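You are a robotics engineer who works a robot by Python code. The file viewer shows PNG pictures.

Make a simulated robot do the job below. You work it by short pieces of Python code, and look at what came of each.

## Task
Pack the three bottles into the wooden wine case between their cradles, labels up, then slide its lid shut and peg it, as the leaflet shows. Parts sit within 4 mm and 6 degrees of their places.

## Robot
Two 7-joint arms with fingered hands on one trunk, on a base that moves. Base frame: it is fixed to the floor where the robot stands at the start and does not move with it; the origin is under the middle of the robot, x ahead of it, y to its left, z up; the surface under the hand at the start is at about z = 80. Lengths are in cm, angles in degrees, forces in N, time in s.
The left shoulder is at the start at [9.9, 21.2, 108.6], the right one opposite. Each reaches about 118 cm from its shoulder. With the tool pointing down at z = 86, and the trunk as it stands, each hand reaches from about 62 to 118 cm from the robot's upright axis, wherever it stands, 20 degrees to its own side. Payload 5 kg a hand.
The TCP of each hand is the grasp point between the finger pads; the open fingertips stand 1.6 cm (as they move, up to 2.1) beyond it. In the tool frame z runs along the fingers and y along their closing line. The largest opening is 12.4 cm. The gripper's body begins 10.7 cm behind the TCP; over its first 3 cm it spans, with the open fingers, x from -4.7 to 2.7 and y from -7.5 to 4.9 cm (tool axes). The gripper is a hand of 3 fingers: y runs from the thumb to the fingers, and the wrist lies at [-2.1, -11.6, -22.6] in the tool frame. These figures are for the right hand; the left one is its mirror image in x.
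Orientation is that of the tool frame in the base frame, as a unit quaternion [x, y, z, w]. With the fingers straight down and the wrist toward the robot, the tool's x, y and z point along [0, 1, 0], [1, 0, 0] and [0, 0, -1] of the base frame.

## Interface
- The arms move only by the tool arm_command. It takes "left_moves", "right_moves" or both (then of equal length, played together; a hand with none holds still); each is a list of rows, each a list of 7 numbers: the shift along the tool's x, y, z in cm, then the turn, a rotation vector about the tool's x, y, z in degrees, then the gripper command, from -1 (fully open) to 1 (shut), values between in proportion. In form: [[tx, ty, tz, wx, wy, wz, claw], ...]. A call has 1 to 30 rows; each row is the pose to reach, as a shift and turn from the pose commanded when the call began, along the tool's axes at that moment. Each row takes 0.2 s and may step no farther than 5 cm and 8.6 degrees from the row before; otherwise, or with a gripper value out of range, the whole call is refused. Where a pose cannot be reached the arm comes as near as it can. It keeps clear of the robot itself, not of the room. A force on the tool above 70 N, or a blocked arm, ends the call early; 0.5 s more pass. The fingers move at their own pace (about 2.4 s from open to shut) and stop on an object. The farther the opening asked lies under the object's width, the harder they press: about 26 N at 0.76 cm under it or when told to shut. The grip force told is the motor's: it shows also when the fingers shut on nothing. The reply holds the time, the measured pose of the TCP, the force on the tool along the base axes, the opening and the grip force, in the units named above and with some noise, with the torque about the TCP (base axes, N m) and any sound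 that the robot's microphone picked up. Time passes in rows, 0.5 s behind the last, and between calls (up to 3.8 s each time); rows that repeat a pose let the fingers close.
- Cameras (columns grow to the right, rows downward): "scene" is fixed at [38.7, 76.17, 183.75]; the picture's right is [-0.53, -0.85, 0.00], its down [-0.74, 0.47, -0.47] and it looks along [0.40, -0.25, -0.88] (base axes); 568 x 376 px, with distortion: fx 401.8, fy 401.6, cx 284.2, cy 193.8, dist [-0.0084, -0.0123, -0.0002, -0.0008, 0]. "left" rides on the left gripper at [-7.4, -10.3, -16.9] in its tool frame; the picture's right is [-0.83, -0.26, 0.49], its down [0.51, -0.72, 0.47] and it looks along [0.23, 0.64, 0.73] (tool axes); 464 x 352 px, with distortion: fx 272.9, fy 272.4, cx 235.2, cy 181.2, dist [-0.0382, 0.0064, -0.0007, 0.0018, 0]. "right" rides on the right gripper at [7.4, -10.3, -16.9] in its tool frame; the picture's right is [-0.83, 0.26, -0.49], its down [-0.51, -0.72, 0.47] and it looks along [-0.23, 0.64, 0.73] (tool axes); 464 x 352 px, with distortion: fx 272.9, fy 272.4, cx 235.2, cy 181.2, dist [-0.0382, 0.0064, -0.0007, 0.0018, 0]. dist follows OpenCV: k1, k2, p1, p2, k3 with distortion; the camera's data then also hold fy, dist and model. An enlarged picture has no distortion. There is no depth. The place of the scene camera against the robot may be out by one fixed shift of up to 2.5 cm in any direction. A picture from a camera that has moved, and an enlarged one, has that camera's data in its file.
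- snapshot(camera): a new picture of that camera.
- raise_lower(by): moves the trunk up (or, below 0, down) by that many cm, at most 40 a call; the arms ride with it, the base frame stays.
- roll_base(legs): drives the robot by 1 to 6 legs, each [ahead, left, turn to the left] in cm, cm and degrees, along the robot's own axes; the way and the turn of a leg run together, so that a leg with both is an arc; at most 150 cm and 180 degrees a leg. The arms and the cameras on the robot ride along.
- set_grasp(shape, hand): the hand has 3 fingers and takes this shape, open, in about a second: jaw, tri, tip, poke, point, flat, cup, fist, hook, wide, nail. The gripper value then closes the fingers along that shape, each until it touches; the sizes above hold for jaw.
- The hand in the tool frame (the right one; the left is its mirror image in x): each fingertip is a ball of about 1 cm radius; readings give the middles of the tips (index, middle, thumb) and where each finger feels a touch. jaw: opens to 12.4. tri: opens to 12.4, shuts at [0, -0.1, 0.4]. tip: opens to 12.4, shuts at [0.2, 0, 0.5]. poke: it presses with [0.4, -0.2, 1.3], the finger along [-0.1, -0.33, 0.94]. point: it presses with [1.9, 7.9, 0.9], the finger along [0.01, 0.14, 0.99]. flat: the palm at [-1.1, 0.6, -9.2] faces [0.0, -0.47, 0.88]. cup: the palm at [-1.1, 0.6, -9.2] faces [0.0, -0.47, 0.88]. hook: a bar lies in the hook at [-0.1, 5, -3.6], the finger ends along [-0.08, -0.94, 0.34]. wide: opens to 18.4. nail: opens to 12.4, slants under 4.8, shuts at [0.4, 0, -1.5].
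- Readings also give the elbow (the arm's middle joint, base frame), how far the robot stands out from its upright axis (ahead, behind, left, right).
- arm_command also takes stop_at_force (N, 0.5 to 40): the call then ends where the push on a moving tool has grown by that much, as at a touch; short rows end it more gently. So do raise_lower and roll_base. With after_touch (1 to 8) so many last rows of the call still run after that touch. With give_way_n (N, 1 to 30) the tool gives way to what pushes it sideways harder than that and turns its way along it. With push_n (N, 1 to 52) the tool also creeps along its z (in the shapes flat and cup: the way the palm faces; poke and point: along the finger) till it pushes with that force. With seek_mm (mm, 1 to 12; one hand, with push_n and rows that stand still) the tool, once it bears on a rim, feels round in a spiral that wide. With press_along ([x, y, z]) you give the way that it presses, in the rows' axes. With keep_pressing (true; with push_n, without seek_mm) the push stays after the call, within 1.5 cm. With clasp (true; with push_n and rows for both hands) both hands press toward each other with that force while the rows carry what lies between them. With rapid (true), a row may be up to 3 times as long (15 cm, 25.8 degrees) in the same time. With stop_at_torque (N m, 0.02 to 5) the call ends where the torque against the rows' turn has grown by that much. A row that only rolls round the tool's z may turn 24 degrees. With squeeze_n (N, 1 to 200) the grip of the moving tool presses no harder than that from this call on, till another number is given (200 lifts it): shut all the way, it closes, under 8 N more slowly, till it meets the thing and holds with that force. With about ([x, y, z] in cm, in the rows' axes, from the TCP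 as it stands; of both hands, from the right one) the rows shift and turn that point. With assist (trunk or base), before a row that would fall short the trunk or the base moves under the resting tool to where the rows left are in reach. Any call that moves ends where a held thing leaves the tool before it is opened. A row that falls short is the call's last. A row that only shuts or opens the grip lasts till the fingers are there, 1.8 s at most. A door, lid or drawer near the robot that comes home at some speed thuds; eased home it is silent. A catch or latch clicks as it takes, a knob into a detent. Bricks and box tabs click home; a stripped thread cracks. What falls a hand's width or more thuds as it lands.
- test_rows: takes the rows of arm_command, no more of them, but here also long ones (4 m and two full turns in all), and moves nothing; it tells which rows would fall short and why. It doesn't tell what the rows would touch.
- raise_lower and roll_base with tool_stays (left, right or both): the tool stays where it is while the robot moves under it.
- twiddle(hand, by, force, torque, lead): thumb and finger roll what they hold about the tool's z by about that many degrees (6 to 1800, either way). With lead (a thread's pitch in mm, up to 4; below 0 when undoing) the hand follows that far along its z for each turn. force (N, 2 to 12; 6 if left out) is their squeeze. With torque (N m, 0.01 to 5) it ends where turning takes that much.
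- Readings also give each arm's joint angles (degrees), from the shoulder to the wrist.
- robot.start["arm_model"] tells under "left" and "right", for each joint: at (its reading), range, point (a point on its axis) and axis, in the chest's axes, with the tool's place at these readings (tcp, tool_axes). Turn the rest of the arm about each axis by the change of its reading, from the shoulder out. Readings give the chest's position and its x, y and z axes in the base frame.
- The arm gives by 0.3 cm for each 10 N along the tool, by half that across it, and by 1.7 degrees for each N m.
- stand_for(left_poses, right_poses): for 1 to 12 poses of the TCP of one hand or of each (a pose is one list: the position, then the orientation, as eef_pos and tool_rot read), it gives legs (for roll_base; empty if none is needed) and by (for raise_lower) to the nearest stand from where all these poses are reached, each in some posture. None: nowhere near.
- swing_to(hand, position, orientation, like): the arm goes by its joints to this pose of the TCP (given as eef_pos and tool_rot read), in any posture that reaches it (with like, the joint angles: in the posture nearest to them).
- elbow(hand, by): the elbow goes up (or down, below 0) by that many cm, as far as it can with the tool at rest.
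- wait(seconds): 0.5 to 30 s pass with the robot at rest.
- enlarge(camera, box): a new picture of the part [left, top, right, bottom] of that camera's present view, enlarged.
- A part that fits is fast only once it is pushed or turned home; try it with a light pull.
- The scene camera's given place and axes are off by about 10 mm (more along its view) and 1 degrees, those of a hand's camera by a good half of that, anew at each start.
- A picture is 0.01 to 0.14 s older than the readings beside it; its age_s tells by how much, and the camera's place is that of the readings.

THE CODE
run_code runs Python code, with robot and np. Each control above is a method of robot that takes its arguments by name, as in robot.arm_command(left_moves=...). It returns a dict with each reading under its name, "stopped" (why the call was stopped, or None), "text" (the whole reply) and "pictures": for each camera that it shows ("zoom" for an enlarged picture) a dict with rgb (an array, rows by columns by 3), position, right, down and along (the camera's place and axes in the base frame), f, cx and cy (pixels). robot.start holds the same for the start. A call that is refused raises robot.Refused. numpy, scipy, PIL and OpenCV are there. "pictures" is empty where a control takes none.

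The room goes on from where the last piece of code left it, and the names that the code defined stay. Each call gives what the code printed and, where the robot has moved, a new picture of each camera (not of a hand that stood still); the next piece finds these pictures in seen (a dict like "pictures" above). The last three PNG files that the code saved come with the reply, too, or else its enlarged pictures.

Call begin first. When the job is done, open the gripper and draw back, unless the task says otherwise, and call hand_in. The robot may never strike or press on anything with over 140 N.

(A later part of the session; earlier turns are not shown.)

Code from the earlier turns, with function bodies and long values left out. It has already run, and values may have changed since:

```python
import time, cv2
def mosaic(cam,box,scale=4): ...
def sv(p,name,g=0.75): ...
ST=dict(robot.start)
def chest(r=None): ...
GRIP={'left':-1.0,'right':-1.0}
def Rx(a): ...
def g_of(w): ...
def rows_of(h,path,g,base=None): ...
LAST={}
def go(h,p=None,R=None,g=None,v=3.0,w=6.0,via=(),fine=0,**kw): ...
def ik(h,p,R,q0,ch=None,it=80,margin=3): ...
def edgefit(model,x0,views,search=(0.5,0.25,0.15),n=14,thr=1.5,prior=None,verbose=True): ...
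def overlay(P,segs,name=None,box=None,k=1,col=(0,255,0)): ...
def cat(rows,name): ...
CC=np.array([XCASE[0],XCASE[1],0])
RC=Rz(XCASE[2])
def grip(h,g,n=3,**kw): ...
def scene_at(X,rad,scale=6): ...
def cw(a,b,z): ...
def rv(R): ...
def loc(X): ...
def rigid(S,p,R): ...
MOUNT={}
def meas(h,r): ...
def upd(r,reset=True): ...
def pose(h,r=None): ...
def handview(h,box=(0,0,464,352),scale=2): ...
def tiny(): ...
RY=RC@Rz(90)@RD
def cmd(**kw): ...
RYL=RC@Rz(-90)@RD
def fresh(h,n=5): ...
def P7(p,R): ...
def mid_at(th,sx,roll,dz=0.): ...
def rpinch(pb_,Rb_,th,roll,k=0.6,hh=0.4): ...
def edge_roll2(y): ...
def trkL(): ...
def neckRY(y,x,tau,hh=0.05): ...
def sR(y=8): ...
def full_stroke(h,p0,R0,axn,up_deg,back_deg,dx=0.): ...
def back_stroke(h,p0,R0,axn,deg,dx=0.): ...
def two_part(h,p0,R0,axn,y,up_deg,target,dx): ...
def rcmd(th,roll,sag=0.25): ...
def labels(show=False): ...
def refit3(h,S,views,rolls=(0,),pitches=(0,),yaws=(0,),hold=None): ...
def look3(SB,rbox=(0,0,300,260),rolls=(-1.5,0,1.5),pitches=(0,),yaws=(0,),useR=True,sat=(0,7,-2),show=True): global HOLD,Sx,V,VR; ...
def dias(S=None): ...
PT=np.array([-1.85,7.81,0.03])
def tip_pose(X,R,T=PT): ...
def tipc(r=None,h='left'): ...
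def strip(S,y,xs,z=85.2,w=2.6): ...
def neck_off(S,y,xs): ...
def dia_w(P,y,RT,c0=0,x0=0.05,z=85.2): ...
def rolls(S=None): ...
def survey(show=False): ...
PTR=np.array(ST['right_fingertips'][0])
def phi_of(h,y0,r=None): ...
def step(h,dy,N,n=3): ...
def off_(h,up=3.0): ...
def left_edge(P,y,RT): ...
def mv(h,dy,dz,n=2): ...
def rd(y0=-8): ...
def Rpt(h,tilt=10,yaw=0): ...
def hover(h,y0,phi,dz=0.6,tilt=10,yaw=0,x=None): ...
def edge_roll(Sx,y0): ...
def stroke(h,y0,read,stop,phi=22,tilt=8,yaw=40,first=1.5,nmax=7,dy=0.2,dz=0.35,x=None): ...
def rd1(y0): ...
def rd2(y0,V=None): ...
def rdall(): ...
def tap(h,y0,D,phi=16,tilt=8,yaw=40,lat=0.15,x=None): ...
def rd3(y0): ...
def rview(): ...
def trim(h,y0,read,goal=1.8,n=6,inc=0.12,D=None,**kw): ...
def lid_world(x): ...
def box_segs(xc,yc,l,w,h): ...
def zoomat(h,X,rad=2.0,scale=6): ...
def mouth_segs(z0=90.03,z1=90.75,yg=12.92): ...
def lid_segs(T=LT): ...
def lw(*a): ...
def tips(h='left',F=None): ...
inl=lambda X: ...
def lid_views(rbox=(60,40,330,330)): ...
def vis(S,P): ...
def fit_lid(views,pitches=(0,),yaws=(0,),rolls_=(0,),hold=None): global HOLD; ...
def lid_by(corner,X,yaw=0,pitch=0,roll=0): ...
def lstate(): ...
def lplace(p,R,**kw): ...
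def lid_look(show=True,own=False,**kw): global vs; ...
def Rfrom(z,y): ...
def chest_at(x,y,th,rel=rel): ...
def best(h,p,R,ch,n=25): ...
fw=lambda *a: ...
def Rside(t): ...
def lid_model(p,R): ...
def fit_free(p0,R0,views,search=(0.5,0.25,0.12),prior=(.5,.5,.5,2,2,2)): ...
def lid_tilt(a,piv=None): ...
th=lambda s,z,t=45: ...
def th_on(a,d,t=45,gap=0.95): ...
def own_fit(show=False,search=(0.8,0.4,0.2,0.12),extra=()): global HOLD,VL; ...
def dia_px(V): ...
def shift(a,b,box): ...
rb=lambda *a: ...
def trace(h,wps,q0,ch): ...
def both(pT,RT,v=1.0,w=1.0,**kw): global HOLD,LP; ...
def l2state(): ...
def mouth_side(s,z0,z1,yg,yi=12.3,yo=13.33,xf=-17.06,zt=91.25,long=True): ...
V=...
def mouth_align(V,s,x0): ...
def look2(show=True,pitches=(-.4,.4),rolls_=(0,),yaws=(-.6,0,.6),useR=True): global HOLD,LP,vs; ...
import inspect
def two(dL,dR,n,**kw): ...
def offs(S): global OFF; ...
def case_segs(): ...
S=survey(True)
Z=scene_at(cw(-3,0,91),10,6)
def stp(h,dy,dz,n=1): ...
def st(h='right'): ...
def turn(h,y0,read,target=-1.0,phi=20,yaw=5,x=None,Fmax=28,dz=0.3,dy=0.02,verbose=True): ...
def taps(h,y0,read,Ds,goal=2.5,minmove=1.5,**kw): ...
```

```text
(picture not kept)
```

```python
p,R=pose('right'); r=go('right',p+[0,0,12]); r=go('right',cw(11,-20,110),RY); print(r['stopped']); fresh('right',3)
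VR0=mosaic('right',[60,20,290,250],3); RBIAS={8:0,0:0,-8:0}
S=survey(); ref=[t[0] for t in rolls(S)]; rd3(0); print(rd3.all,ref)
RBIAS={y:ref[k]-rd3.all[k] for k,y in enumerate((8,0,-8))}; print(RBIAS)
R=Rpt('left',10,20)
trace('left',[pose('left'),tip_pose(cw(-3.5,-1.1,100),R,PT),tip_pose(cw(-3.5,-1.1,88),R,PT)],ST['left_joint angles'],chest())
sv(VR0,'a.png')
```

```text
None
case step [ 0.01 -0.01  0.  ] now [80.97 35.55  0.  ] 0.82
necks [0.06 0.07] t 3476.5 L,M,R roll(+right), x: [(4.5, -0.14, 7571), (-10.3, -0.08, 7615), (2.6, 0.01, 7645)]
Traceback (most recent call last):
  File "code349", line 3, in <module>
    S=survey(); ref=[t[0] for t in rolls(S)]; rd3(0); print(rd3.all,ref)
                                              ~~~^^^
  File "code271", line 9, in rd3
    V=rview(); d=edgefit(lambda x: rigid(case_segs(),CC+x[:3],RC),np.zeros(3),[V],search=(0.2,0.1),n=40,prior=[.1,.1,.1],verbose=False)
                 ~~~~~~~^^^^^^^^^^^^^^^^^^^^^^^^^^^^^^^^^^^^^^^^^^^^^^^^^^^^^^^^^^^^^^^^^^^^^^^^^^^^^^^^^^^^^^^^^^^^^^^^^^^^^^^^^^^^^^^
  File "code12", line 35, in edgefit
    O=np.array(obs); vi=O[:,0].astype(int); si=O[:,1].astype(int)
                        ~^^^^^
IndexError: too many indices for array: array is 1-dimensional, but 2 were indexed
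at 3476 s; pictures: scene, right, a.png
```

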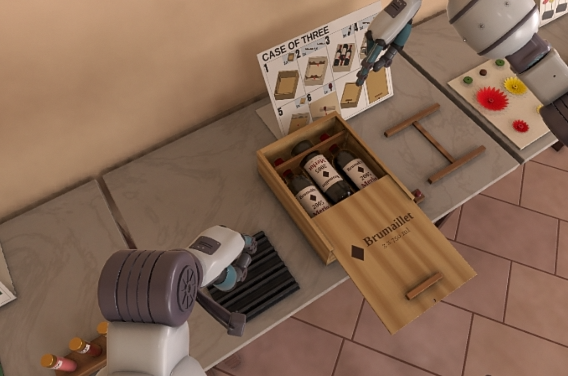

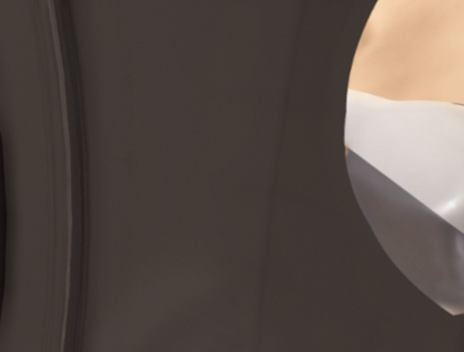

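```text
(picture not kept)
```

```python
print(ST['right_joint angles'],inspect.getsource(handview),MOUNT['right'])
def hc(h,p,R,X):
    c=p+R@MOUNT[h][0]; A=np.array([[-0.83,0.26,-0.49],[-0.51,-0.72,0.47],[-0.23,0.64,0.73]])
    if h=='left': A=np.array([[-0.83,-0.26,0.49],[0.51,-0.72,0.47],[0.23,0.64,0.73]])
    d=(np.atleast_2d(X)-c)@R@A.T; return (np.c_[235+273*d[:,0]/d[:,2],181+273*d[:,1]/d[:,2]]).round(0),loc(c).round(1)
DI=[cw(-2,8,88.9),cw(2,0,88.9),cw(-2,-8,88.9)]
for yaw,t,P in((35,8,(6,-20,102)),(40,8,(8,-18,102)),(30,12,(8,-18,104)),(45,8,(10,-18,102))):
    R=Rpt('right',t,yaw); q,ok=ik('right',cw(*P),R,ST['right_joint angles']); print(yaw,P,ok,q.round(0),*hc('right',cw(*P),R,DI))
```

```text
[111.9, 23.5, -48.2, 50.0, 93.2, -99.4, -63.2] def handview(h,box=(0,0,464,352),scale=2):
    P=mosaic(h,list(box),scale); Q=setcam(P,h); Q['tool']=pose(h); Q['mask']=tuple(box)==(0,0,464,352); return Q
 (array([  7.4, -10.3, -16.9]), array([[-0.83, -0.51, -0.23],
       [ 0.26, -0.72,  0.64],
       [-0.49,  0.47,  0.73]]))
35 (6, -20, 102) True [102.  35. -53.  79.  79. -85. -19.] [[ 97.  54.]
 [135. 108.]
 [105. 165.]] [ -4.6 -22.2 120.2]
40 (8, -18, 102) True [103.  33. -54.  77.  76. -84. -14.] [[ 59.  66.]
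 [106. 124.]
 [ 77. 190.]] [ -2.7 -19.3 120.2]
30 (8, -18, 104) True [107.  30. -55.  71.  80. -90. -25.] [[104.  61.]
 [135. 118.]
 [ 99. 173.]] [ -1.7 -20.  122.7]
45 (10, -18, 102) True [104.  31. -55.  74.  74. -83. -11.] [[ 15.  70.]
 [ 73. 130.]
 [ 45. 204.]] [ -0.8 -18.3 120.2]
at 3476 s; pictures: none, as the robot has not moved
```

```python
RPARK=(cw(6,-20,102),Rpt('right',8,35))
r=go('right',cw(6,-20,108),RPARK[1]); r=go('right',*RPARK); print(r['stopped']); fresh('right',3)
def rview():
    V=mosaic('right',[20,0,230,230],3); V.update({k:VR0[k] for k in('position','right','down','along')}); V['mask']=False; V['hand']='right'; return V
def rinit():
    global VR0,RBIAS
    VR0=handview('right',(20,0,230,230),3); RBIAS={8:0,0:0,-8:0}
    d=edgefit(lambda x: rigid(case_segs(),CC+x[:3],RC),np.zeros(3),[rview()],search=(0.5,0.25,0.1),n=40,prior=[.3,.3,.3],verbose=False); VR0['position']=VR0['position']-d
    ref=[t[0] for t in rolls()]; rd3(0); print(d,rd3.all,ref)
    RBIAS={y:ref[k]-rd3.all[k] for k,y in enumerate((8,0,-8))}; print(RBIAS)
rinit()
R=Rpt('left',10,20)
trace('left',[pose('left'),tip_pose(cw(-3.5,-1.1,100),R,PT),tip_pose(cw(-3.5,-1.1,88),R,PT)],ST['left_joint angles'],chest())
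cat([[overlay(VR0,list(rigid(case_segs(),CC,RC)))]],'a.png')
```

```text
None
[ 0.02 -0.12 -0.02] [4.3, -10.6, 2.5] [4.7, -10.2, 2.5]
{8: 0.40000000000000036, 0: 0.40000000000000036, -8: 0.0}
True [100.  36. -54.  96.  83. -88. -16.] {}
True [ 91.  37. -57.  95.  77. -80. -20.] {}
at 3481 s; pictures: scene, right, a.png
```

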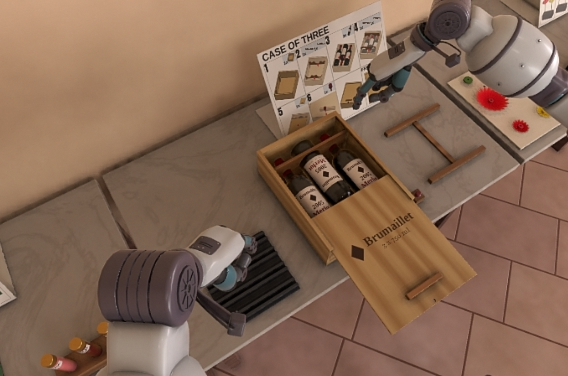

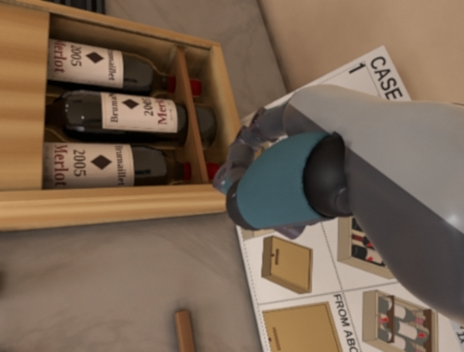

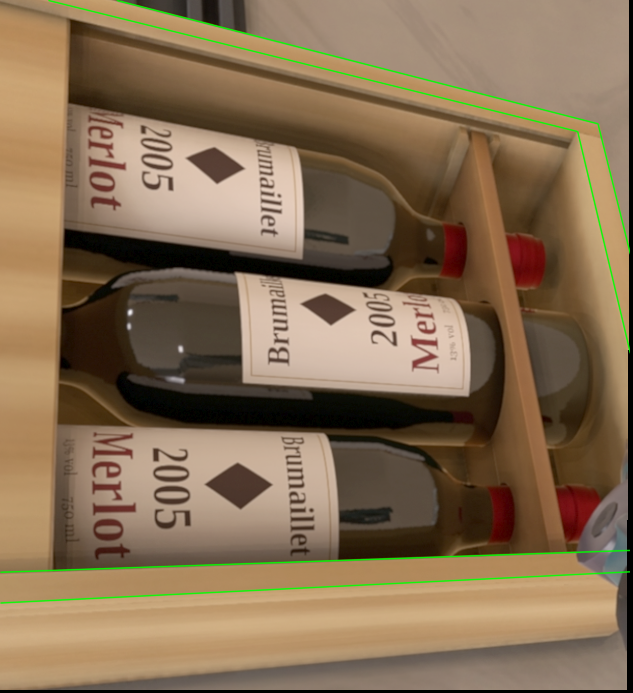

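```python
R=Rpt('left',10,20)
r=go('left',*tip_pose(cw(-3.5,-1.1,98),R,PT)); print(r['stopped'])
hover('left',0,16,dz=0.5,tilt=10,yaw=20,x=-3.5); print(st('left'),rd3(0),rd3.all)
taps('left',0,lambda:rd3(0),[1.8,1.95,2.1,2.2,2.3],tilt=10,yaw=20,x=-3.5); sv(rview(),'a.png')
```

```text
None
t=3487.0 tip=[-3.64 -1.11 89.56] F=[-0.2, -0.8, -0.9] touch=[] -10.2 [nan, -10.2, 2.7]
3491.5 D 1.8 roll -10.3 -> -9.0 [nan, -9.0, 2.8]
3496.1 D 1.95 roll -9.0 -> -8.8 [nan, -8.8, 3.1]
3500.3 D 2.1 roll -8.8 -> -8.1 [nan, -8.1, 3.2]
3504.6 D 2.2 roll -8.1 -> 1.7 [nan, 1.7, 3.8]
at 3505 s; pictures: scene, left, a.png
```

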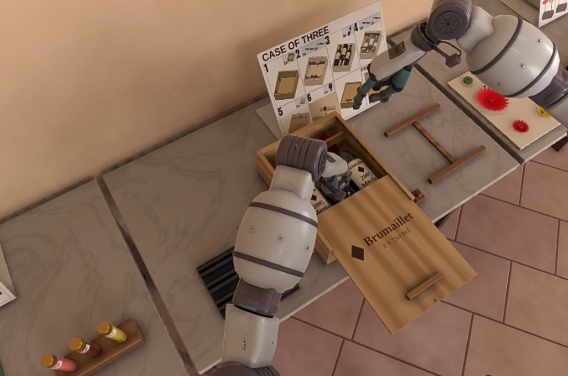

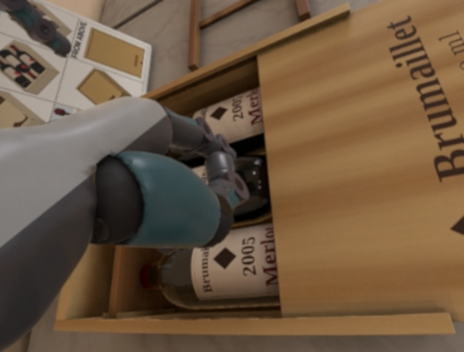

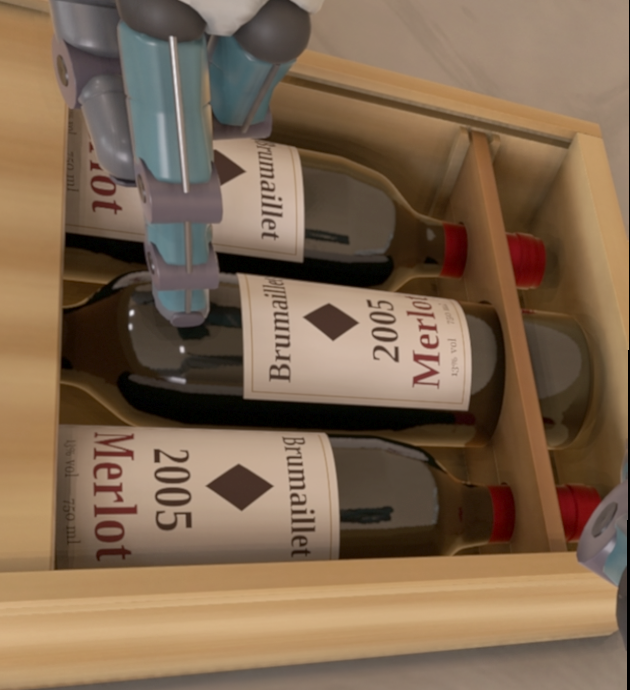

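```python
p,R=pose('left'); r=go('left',p+[0,0,10]); LPARK=(np.array([62,72,112.]),Rpt('left',8,40)); r=go('left',*LPARK); print(r['stopped'])
S=survey(True); rd3(0); print(rd3.all); rd3.all=''
```

```text
None
case step [0. 0. 0.] now [80.97 35.55  0.  ] 0.83
necks [0.07 0.08] t 3509.6 L,M,R roll(+right), x: [(7.1, -0.15, 7531), (1.8, -0.06, 7643), (4.1, 0.01, 7641)]
[7.3, 1.6, 3.9]
at 3510 s; pictures: scene, left, a.png
```

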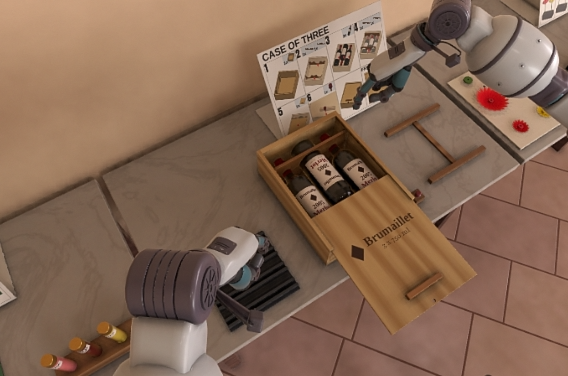

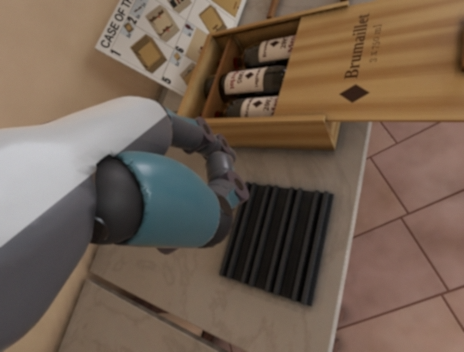

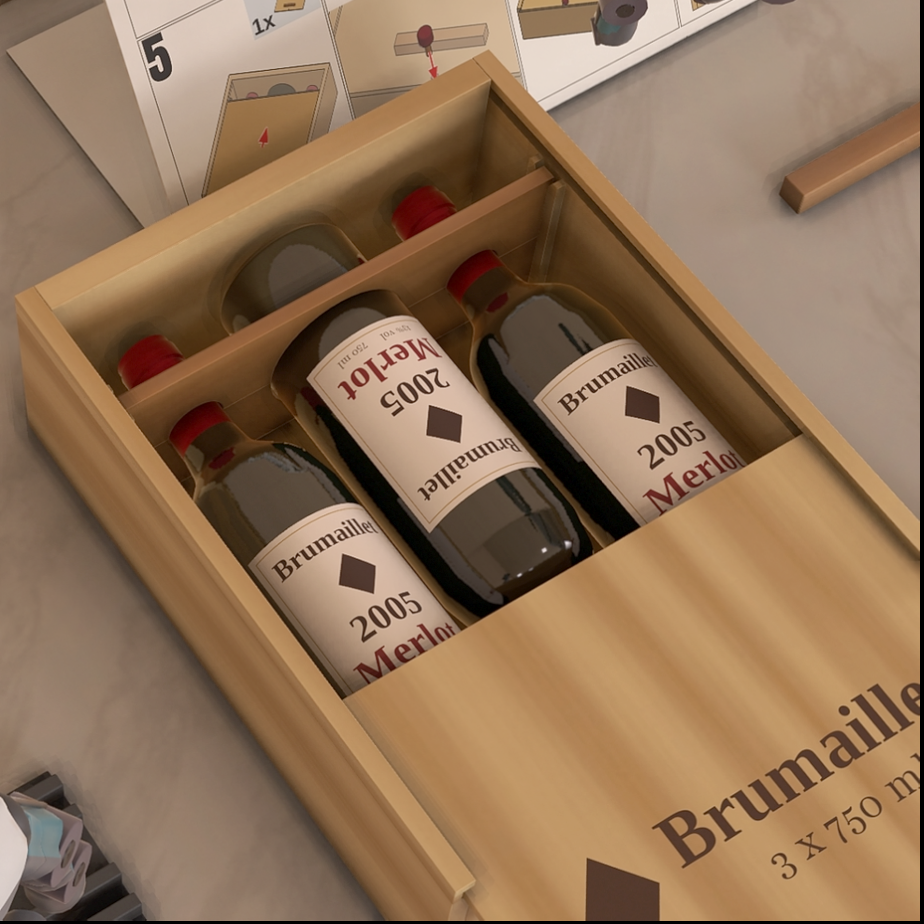

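```python
taps('right',8,lambda:rd1(8),[1.3,1.42,1.54,1.66,1.78],goal=2.0); print([rd1(y) for y in(8,0,-8)]); tiny()
```

```text
3517.2 D 1.3 roll 7.1 -> 6.8 
3521.7 D 1.42 roll 6.8 -> 7.1 
3526.0 D 1.54 roll 7.1 -> 7.3 
3530.8 D 1.66 roll 7.3 -> 7.4 
3535.5 D 1.78 roll 7.4 -> 7.5 
[7.5, 16.0, 5.8]
at 3535 s; pictures: scene, right, a.png
```

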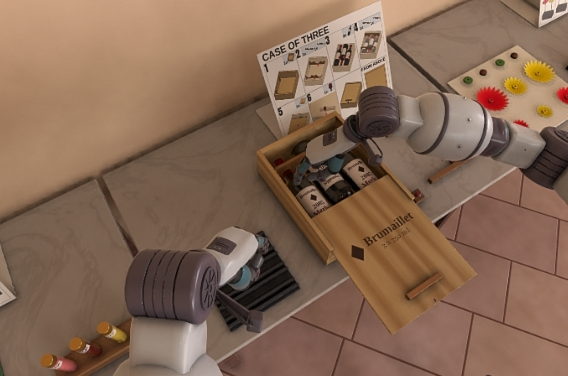

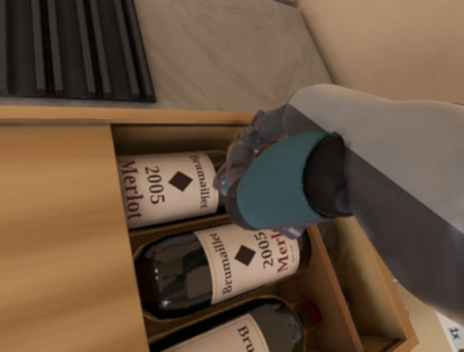

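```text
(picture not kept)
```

```python
r=go('right',*tip_pose(cw(6,-14,98),Rpt('right',8,40),PTR),via=[(pose('right')[0]+[0,0,6],pose('right')[1])]); print(r['stopped'])
print(ST['time_s'],rolls()); upd(robot.wait(seconds=20)); print(ST['time_s'],rolls()); tiny()
```

```text
None
3538.3 [(7.6, -0.11, 7566), (2.9, -0.04, 7585), (5.8, 0.02, 7561)]
3558.3 [(7.6, -0.11, 7561), (2.9, -0.04, 7582), (5.8, 0.02, 7563)]
at 3558 s; pictures: scene, right, a.png
```

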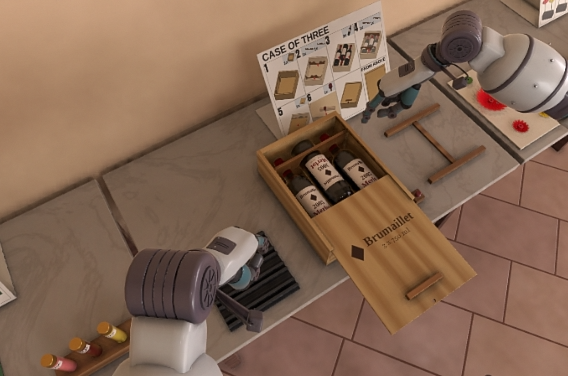

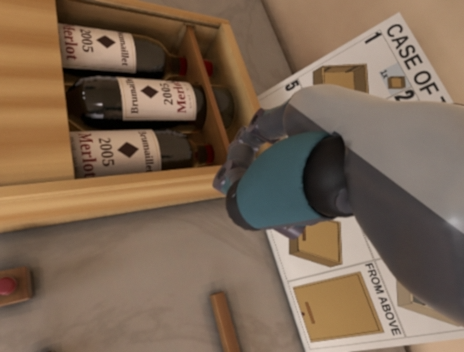

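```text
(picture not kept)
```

```python
taps('right',8,lambda:rd1(8),[2.35,2.45,2.55],goal=2.0); print(rd1(-8)); tiny()
```

```text
3565.8 D 2.35 roll 7.5 -> 7.4 
3569.9 D 2.45 roll 7.4 -> -5.7 
7.2
at 3570 s; pictures: scene, right, a.png
```

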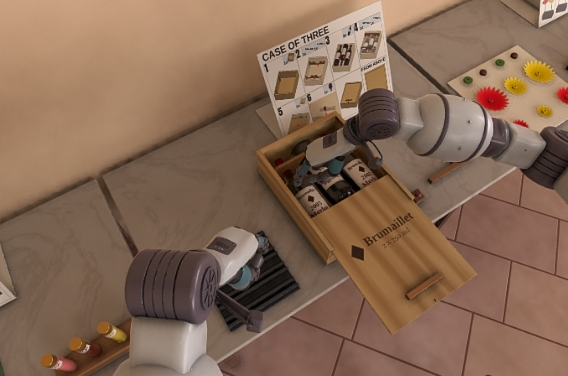

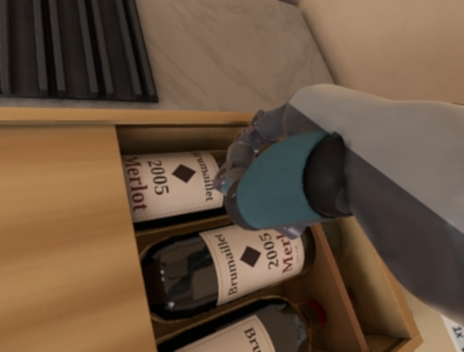

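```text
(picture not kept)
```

```python
taps('right',-8,lambda:rd1(-8),[1.4,1.6,1.75,1.9,2.0],goal=2.0,tilt=10); print([rd1(y) for y in(8,0,-8)]); tiny()
```

```text
3576.4 D 1.4 roll 7.2 -> 7.3 
3580.1 D 1.6 roll 7.3 -> 7.4 
3583.9 D 1.75 roll 7.4 -> 7.3 
3587.4 D 1.9 roll 7.3 -> 7.2 
3592.4 D 2.0 roll 7.2 -> 4.6 
[-6.9, 4.7, 4.6]
at 3592 s; pictures: scene, right, a.png
```

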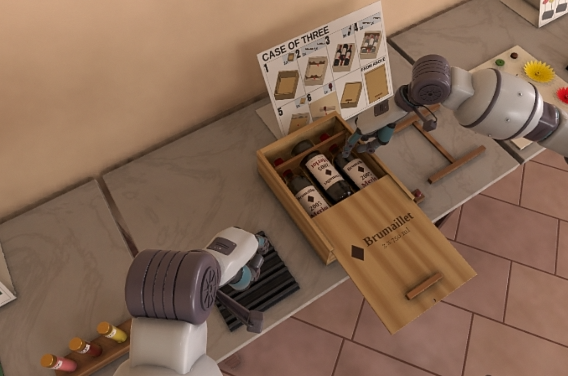

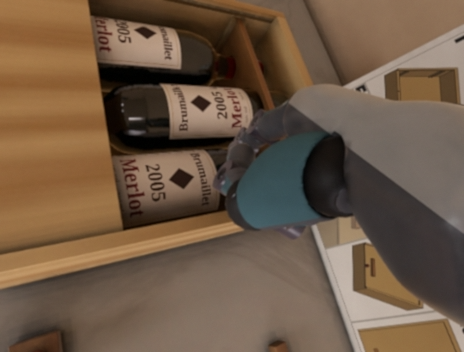

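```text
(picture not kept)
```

```python
taps('right',-8,lambda:rd1(-8),[1.05,1.2,1.35],goal=2.0,minmove=1.0,tilt=10); print([rd1(y) for y in(8,0,-8)])
def parkR():
    p,R=pose('right'); r=go('right',*RPARK,via=[(p+[0,0,7],R)]); assert not r['stopped']; fresh('right',3); rinit()
def parkL():
    p,R=pose('left'); r=go('left',*LPARK,via=[(p+[0,0,10],R)]); assert not r['stopped']
def inL(y0,x,yaw,tilt=10):
    r=go('left',*tip_pose(cw(x,y0-1.1,98),Rpt('left',tilt,yaw),PT)); assert not r['stopped']; hover('left',y0,16,dz=0.5,tilt=tilt,yaw=yaw,x=x)
parkR()
trace('left',[pose('left'),tip_pose(cw(3.5,6.9,88),Rpt('left',10,40),PT)],ST['left_joint angles'],chest())
inL(8,3.5,40); print(st('left'),rd3(8),rd3.all); sv(rview(),'a.png')
```

```text
3596.1 D 1.05 roll 4.6 -> 2.1 
[-8.3, 6.0, 2.1]
[ 0.02 -0.11  0.  ] [-9.6, 5.5, 1.6] [-8.2, 6.0, 2.0]
{8: 1.4000000000000004, 0: 0.5, -8: 0.3999999999999999}
True [ 90.  41. -55.  93.  71. -78.  -7.] {}
t=3605.5 tip=[ 3.52  6.89 89.65] F=[0.5, 0.3, -0.2] touch=[] -8.2 [-8.2, 6.0, 2.0]
at 3605 s; pictures: scene, right, left, a.png
```

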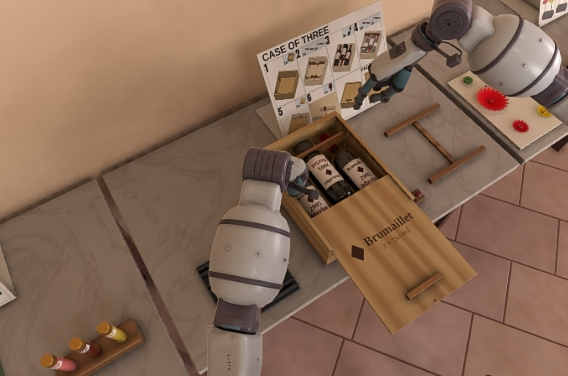

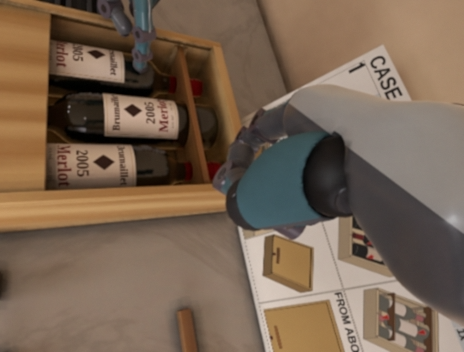

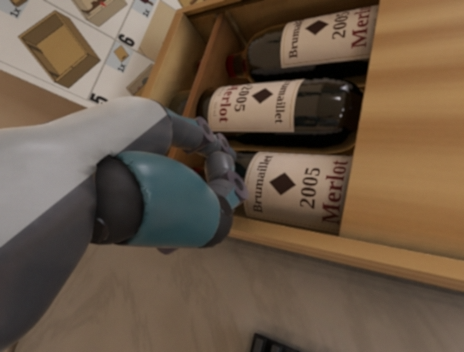

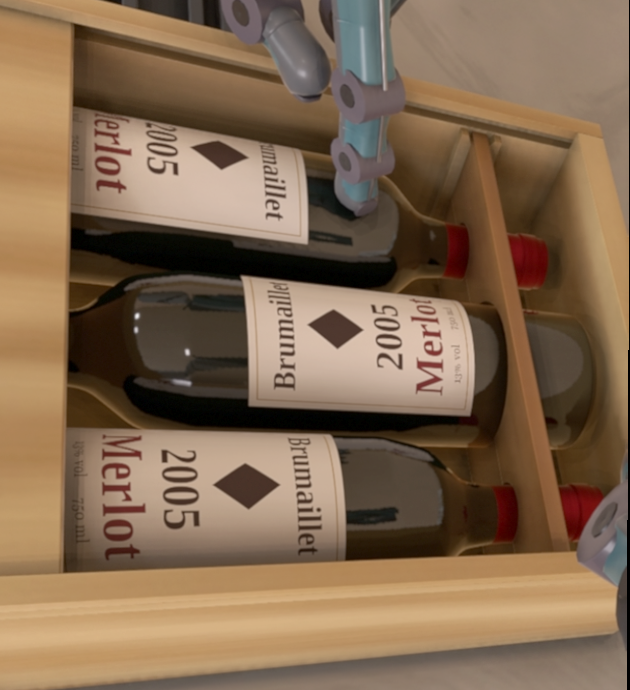

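```python
p,R=pose('left'); r=go('left',p+[0,2,10]); upd(robot.set_grasp(shape='jaw',hand='left')); GRIP['left']=-1
W2=3.4
def pose2(h,y0,x,tilt,up=0.,dy=0.):
    R=Rpt(h,tilt,0); A=cw(x,y0+dy,85.2); return A-R[:,2]*3.95+[0,0,up],R
p,R=pose2('left',8,2.0,12,up=9)
trace('left',[pose('left'),(p,R),pose2('left',8,2.0,12,up=-1.5)],ST['left_joint angles'],chest())
r=go('left',p,R,g=g_of(W2)); print(r['stopped'],GRIP); r=grip('left',g_of(W2),4); print(ST['left_fingertips'],ST['left_opening'])
r=go('left',*pose2('left',8,2.0,12,up=1.2),v=1,stop_at_force=3); print(r['stopped'],ST['left_force'],ST['left_joint angles'])
def tips(h):
    r=LAST['r']; p,R=meas(h,r); return np.array([loc(p+R@t) for t in r[h+'_fingertips']]).round(2).tolist()
print(tips('left'),rd3(8),rd3.all)
cat([[rview()['rgb'],scene_at(cw(2,10,91),9,6)['rgb']]],'a.png')
```

```text
True [102.  29. -56.  78.  87. -92. -45.] {}
True [ 95.  29. -59.  77.  83. -86. -48.] {}
None {'left': 0.4516129032258065, 'right': -1}
[[-0.91, 2.67, 0.5], [1.53, 2.71, 0.45], [0.06, -2.79, 0.25]] 3.48
None [-1.0, 0.7, 0.1] [96.8, 29.2, -58.4, 77.9, 84.3, -87.2, -47.0]
[[1.17, 4.67, 89.18], [3.61, 4.62, 89.22], [2.13, 9.96, 90.57]] -8.2 [-8.2, nan, 2.0]
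at 3615 s; pictures: scene, left, a.png
```

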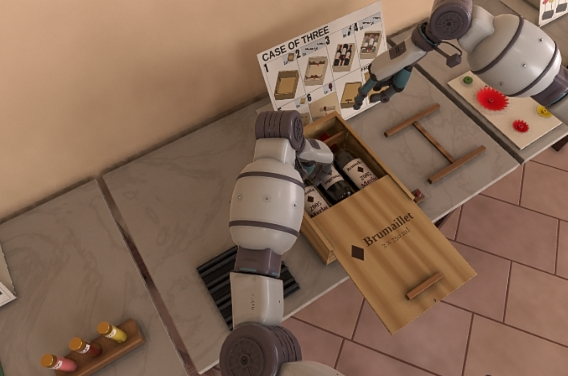

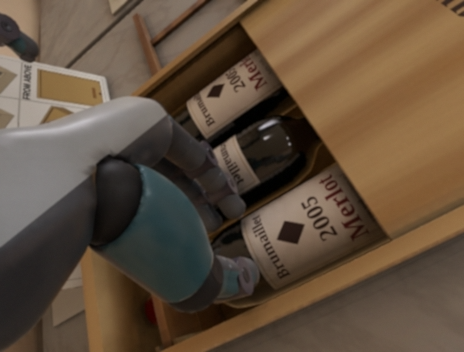

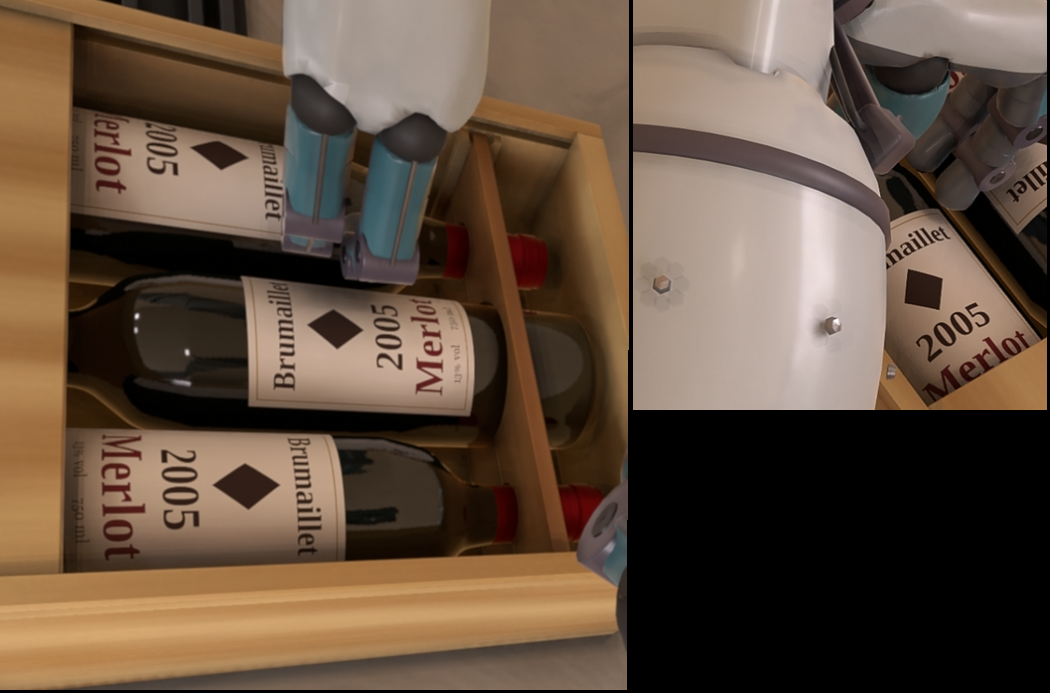

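```python
def st2(h):
    r=LAST['r']; p,R=meas(h,r)
    return f"t={r['time_s']} tcp={loc(p).round(2)} tilt={rv(RC.T@R@(RY if h=='right' else RYL).T@RC).round(1)} w={r[h+'_opening']} F={r[h+'_force']} touch={[None if t is None else np.round(t,1).tolist() for t in r.get(h+'_touch',[])]}"
def rowmove(h,poses):
    r=cmd(**{h+'_moves':rows_of(h,poses,GRIP[h])}); assert not r['stopped'],r['stopped']; return r
def dstep(h,dy=0,dz=0,dth=0,n=1):
    """relative step: shift, and roll about the bottle axis (3.95 cm beyond the TCP)"""
    p,R=pose(h); A=p+R[:,2]*3.95; out=[]
    for u in np.linspace(0,1,n+1)[1:]:
        Q=RC@Rx(dth*u)@RC.T; out.append((A+Q@(p-A)+RC@[0,dy*u,dz*u],Q@R))
    return rowmove(h,out)
h='left'; tot=0
for dz in(1.2,0.6,0.5,0.4,0.4,0.4):
    r=dstep(h,dz=-dz); tot+=dz; print(tot,st2(h),rd2(8))
    if r[h+'_force'][2]>16 or abs(r[h+'_force'][1])>9: break
if abs(r[h+'_force'][1])<9:
  for i in range(6):
    r=dstep(h,dth=2); a=rd2(8); print('rot',st2(h),a)
    if not a<0: break
r=dstep(h,dz=tot,n=2); print(st2(h),rd3(8),rd3.all)
sv(rview(),'a.png')
```

```text
1.2 t=3615.7 tcp=[ 1.9   6.96 89.13] tilt=[12.   0.1  0. ] w=3.53 F=[0.2, 1.0, 0.9] touch=[] -8.6
1.7999999999999998 t=3618.7 tcp=[ 1.92  7.13 88.94] tilt=[11.6 -0.2  0.3] w=3.47 F=[0.4, 0.9, 6.9] touch=[None, [1.6, 4.8, 0.2], [0.0, -2.2, 1.1]] -8.4
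2.3 t=3621.8 tcp=[ 2.01  7.06 88.85] tilt=[11.1 -0.5  0.3] w=3.52 F=[-1.8, 5.0, 17.4] touch=[None, [1.6, 4.9, 0.1], [-0.1, -2.3, 1.0]] -6.2
rot t=3622.6 tcp=[ 1.94  7.   88.83] tilt=[12.5 -0.6  0.2] w=3.5 F=[-3.5, 4.4, 17.4] touch=[None, [1.6, 4.7, 0.1], None] -5.8
rot t=3623.3 tcp=[ 2.08  6.71 89.02] tilt=[14.4 -0.9  0.1] w=3.43 F=[-2.9, 6.3, 22.5] touch=[None, [1.5, 4.8, 0.0], None] -4.8
rot t=3624.1 tcp=[ 2.02  6.68 89.09] tilt=[16.1 -1.3  0.4] w=3.43 F=[-4.2, 8.8, 24.7] touch=[None, [1.6, 4.7, 0.0], None] -4.3
rot t=3624.8 tcp=[ 1.98  6.65 89.28] tilt=[17.9 -1.3  0.4] w=3.45 F=[-3.1, 9.6, 27.2] touch=[None, [1.5, 4.7, -0.0], None] -3.7
rot t=3625.6 tcp=[ 1.99  6.5  89.38] tilt=[19.9 -1.3  0.4] w=3.44 F=[-4.2, 12.4, 31.8] touch=[None, [1.6, 4.8, -0.1], None] -2.2
rot t=3626.3 tcp=[ 1.98  6.49 89.46] tilt=[21.6 -1.5  0.6] w=3.44 F=[-3.8, 13.6, 34.4] touch=[None, [1.4, 4.7, -0.1], None] -1.8
t=3627.3 tcp=[ 2.14  6.34 90.59] tilt=[23.1 -0.6  0.4] w=3.73 F=[0.2, 8.4, 12.8] touch=[None, [1.7, 5.8, -0.0], None] -9.0 [-9.0, nan, 4.3]
at 3628 s; pictures: scene, left, a.png
```

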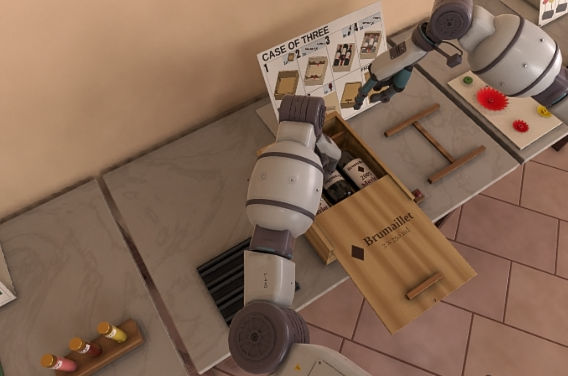

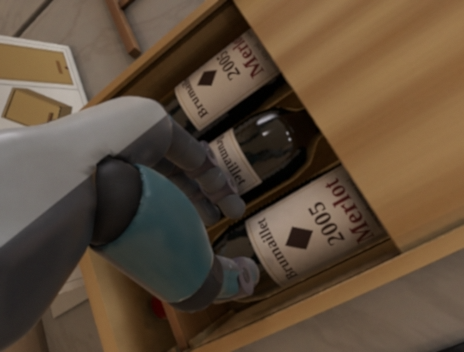

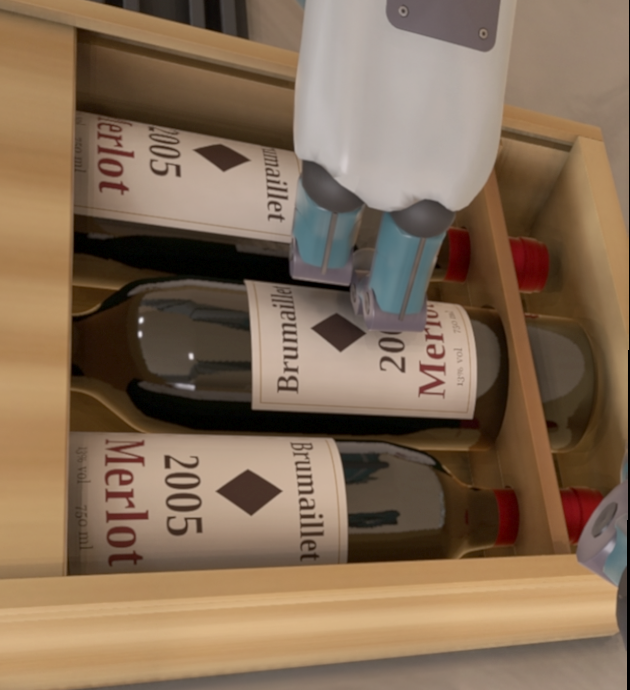

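```python
r=dstep('left',dz=6,n=3); print(st2('left'))
p,R=pose('left'); r=go('left',cw(-5,30,104),Rpt('left',8,40),via=[(p+[0,0,4],R)]); print(r['stopped'])
S=survey(True); rd3(0); print(rd3.all)
```

```text
t=3628.8 tcp=[ 2.1   5.87 95.95] tilt=[23.9 -0.  -0.2] w=3.64 F=[-0.5, 0.1, -0.2] touch=[]
None
case step [ 0.02 -0.02 -0.01] now [80.98 35.53  0.  ] 0.82
necks [0.03 0.02] t 3631.9 L,M,R roll(+right), x: [(-10.3, -0.09, 7655), (5.4, 0.02, 7695), (3.6, 0.05, 7655)]
[-8.7, 6.2, 4.3]
at 3632 s; pictures: scene, left, a.png
```

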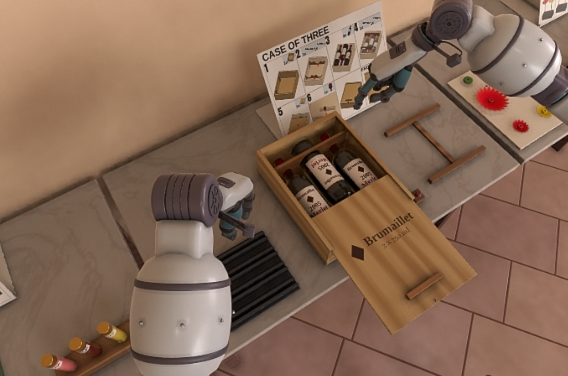

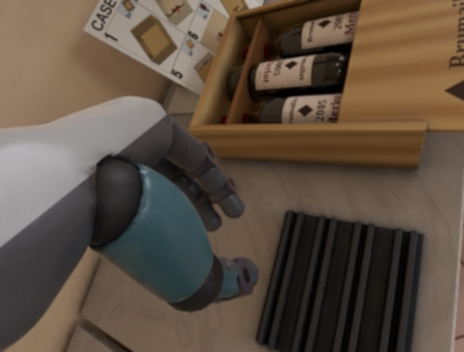

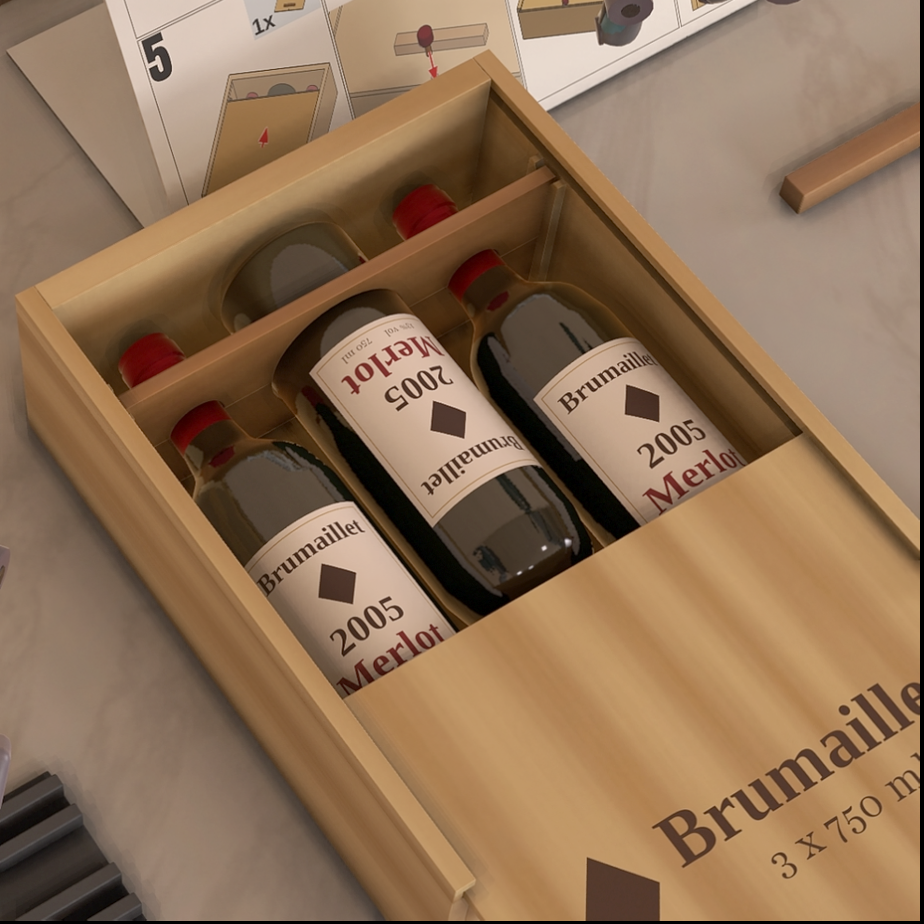

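```python
W2=2.6; RA=4.25
def pose2(h,y0,x,tilt,up=0.,dy=0.):
    R=Rpt(h,tilt,0); A=cw(x,y0+dy,85.2); return A-R[:,2]*RA+[0,0,up],R
def dstep(h,dy=0,dz=0,dth=0,n=1):
    p,R=pose(h); A=p+R[:,2]*RA; out=[]
    for u in np.linspace(0,1,n+1)[1:]:
        Q=RC@Rx(dth*u)@RC.T; out.append((A+Q@(p-A)+RC@[0,dy*u,dz*u],Q@R))
    return rowmove(h,out)
def badtouch(r,h):
    return any(t is not None and np.linalg.norm(np.array(t)-f)>1.5 for t,f in zip(r.get(h+'_touch',[]),np.array(r[h+'_fingertips'])))
h='left'
r=go(h,*pose2(h,8,2.0,3,up=8),g=g_of(W2)); r=grip(h,g_of(W2),3); print(ST['left_fingertips'])
r=go(h,*pose2(h,8,2.0,3,up=0.6),v=1,stop_at_force=2.5); print(r['stopped'],st2(h),tips(h))
if not r['stopped']:
  tot=0
  for dz in(1.0,0.5,0.4,0.3):
    r=dstep(h,dz=-dz); tot+=dz; print(round(tot,1),st2(h),rd2(8))
    if r[h+'_force'][2]>15 or badtouch(r,h): break
  if not badtouch(r,h):
    for i in range(5):
      r=dstep(h,dth=2); a=rd2(8); print('rot',st2(h),a)
      if not a<0.5 or badtouch(r,h) or r[h+'_force'][2]>28: break
  r=dstep(h,dz=tot+1,n=2); print(st2(h),rd3(8),rd3.all)
sv(rview(),'a.png')
```

```text
[[-0.76, 2.34, 0.56], [1.67, 2.33, 0.47], [0.01, -2.31, 0.41]]
None t=3638.7 tcp=[ 2.11  7.92 90.23] tilt=[3.  0.1 0.1] w=2.5 F=[0.7, -1.2, 0.0] touch=[] [[1.36, 5.61, 89.55], [3.79, 5.62, 89.64], [2.12, 10.24, 89.94]]
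1.0 t=3639.1 tcp=[ 1.91  7.89 89.54] tilt=[ 2.9 -0.   0. ] w=2.53 F=[-0.6, -1.0, 3.0] touch=[None, [1.0, 2.0, 1.6], None] -8.7
1.5 t=3640.4 tcp=[ 2.05  7.76 89.34] tilt=[2.5 0.1 0. ] w=2.66 F=[-0.9, -1.9, 9.8] touch=[[-1.4, 2.3, 1.6], [1.0, 1.9, 1.5], None] -4.7
1.9 t=3641.1 tcp=[ 2.05  7.75 89.34] tilt=[ 2.1 -0.   0.1] w=2.5 F=[-1.3, -1.8, 18.1] touch=[[-1.4, 2.3, 1.6], [1.0, 2.0, 1.6], [-0.0, -1.9, 1.3]] -3.3
rot t=3641.8 tcp=[ 1.94  7.53 89.31] tilt=[3.9 0.  0.1] w=2.58 F=[-0.8, -4.6, 16.9] touch=[[-1.4, 2.2, 1.6], [1.0, 1.9, 1.6], None] -4.4
rot t=3642.6 tcp=[ 1.94  7.41 89.48] tilt=[ 5.9  0.1 -0. ] w=2.6 F=[1.5, -3.8, 19.8] touch=[[-1.4, 2.2, 1.6], [0.9, 1.9, 1.6], None] -3.0
rot t=3643.3 tcp=[ 1.96  7.18 89.2 ] tilt=[ 8.2 -0.2 -0.1] w=2.64 F=[0.2, -3.5, 15.1] touch=[None, [1.0, 1.8, 1.4], [0.0, -2.0, 1.3]] -2.9
rot t=3644.1 tcp=[ 1.96  7.04 89.31] tilt=[10.3 -0.3  0.1] w=2.43 F=[-0.8, -3.9, 16.5] touch=[None, [1.0, 1.9, 1.5], [0.0, -1.8, 1.3]] -1.7
rot t=3644.8 tcp=[ 2.01  6.95 89.05] tilt=[12.6 -0.1  0. ] w=2.38 F=[-0.6, -3.9, 10.9] touch=[[-1.2, 2.4, 1.6], [1.6, 2.4, 1.6], [0.2, -2.7, 1.6]] 0.1
Traceback (most recent call last):
  File "code362", line 23, in <module>
    r=dstep(h,dz=tot+1,n=2); print(st2(h),rd3(8),rd3.all)
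  File "code362", line 8, in dstep
    return rowmove(h,out)
  File "code360", line 5, in rowmove
    r=cmd(**{h+'_moves':rows_of(h,poses,GRIP[h])}); assert not r['stopped'],r['stopped']; return r
                                                           ^^^^^^^^^^^^^^^^
AssertionError: stopped in row 2 (left hand): the held thing left the tool; the commanded pose is now the measured one
at 3647 s; pictures: scene, left, 9354_zoom.png, 9355_zoom.png, 9356_zoom.png
```

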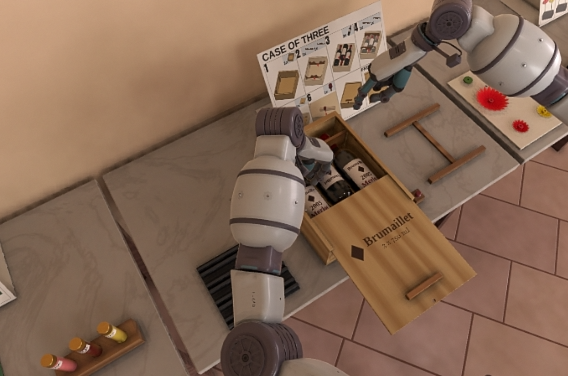

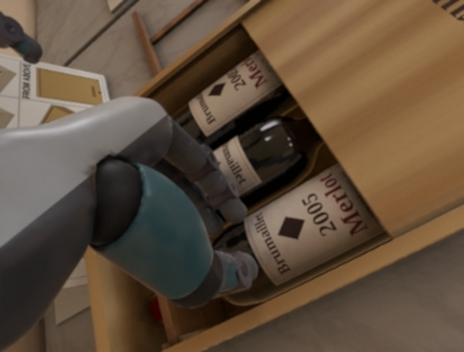

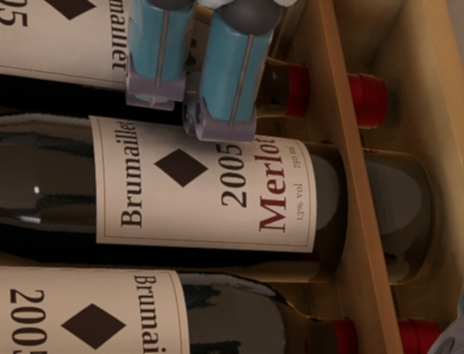

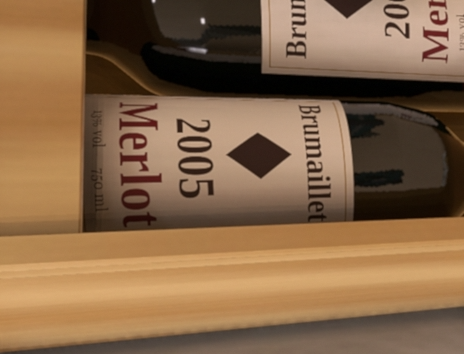

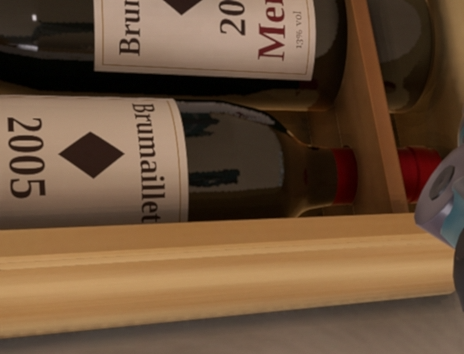

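```python
print(st2('left'),rd3(8),rd3.all)
r=dstep('left',dz=2,n=2); print(st2('left'),rd3(8),rd3.all); sv(rview(),'a.png')
```

```text
t=3646.9 tcp=[ 2.06  7.28 90.72] tilt=[12.8  0.3 -0. ] w=2.59 F=[-0.5, 0.4, 0.1] touch=[] -2.7 [-2.7, 6.8, 7.0]
t=3647.8 tcp=[ 2.11  7.27 92.7 ] tilt=[12.9  0.2 -0. ] w=2.59 F=[0.5, -0.9, -0.2] touch=[] -2.6 [-2.6, 7.0, 7.0]
at 3648 s; pictures: scene, left, a.png
```

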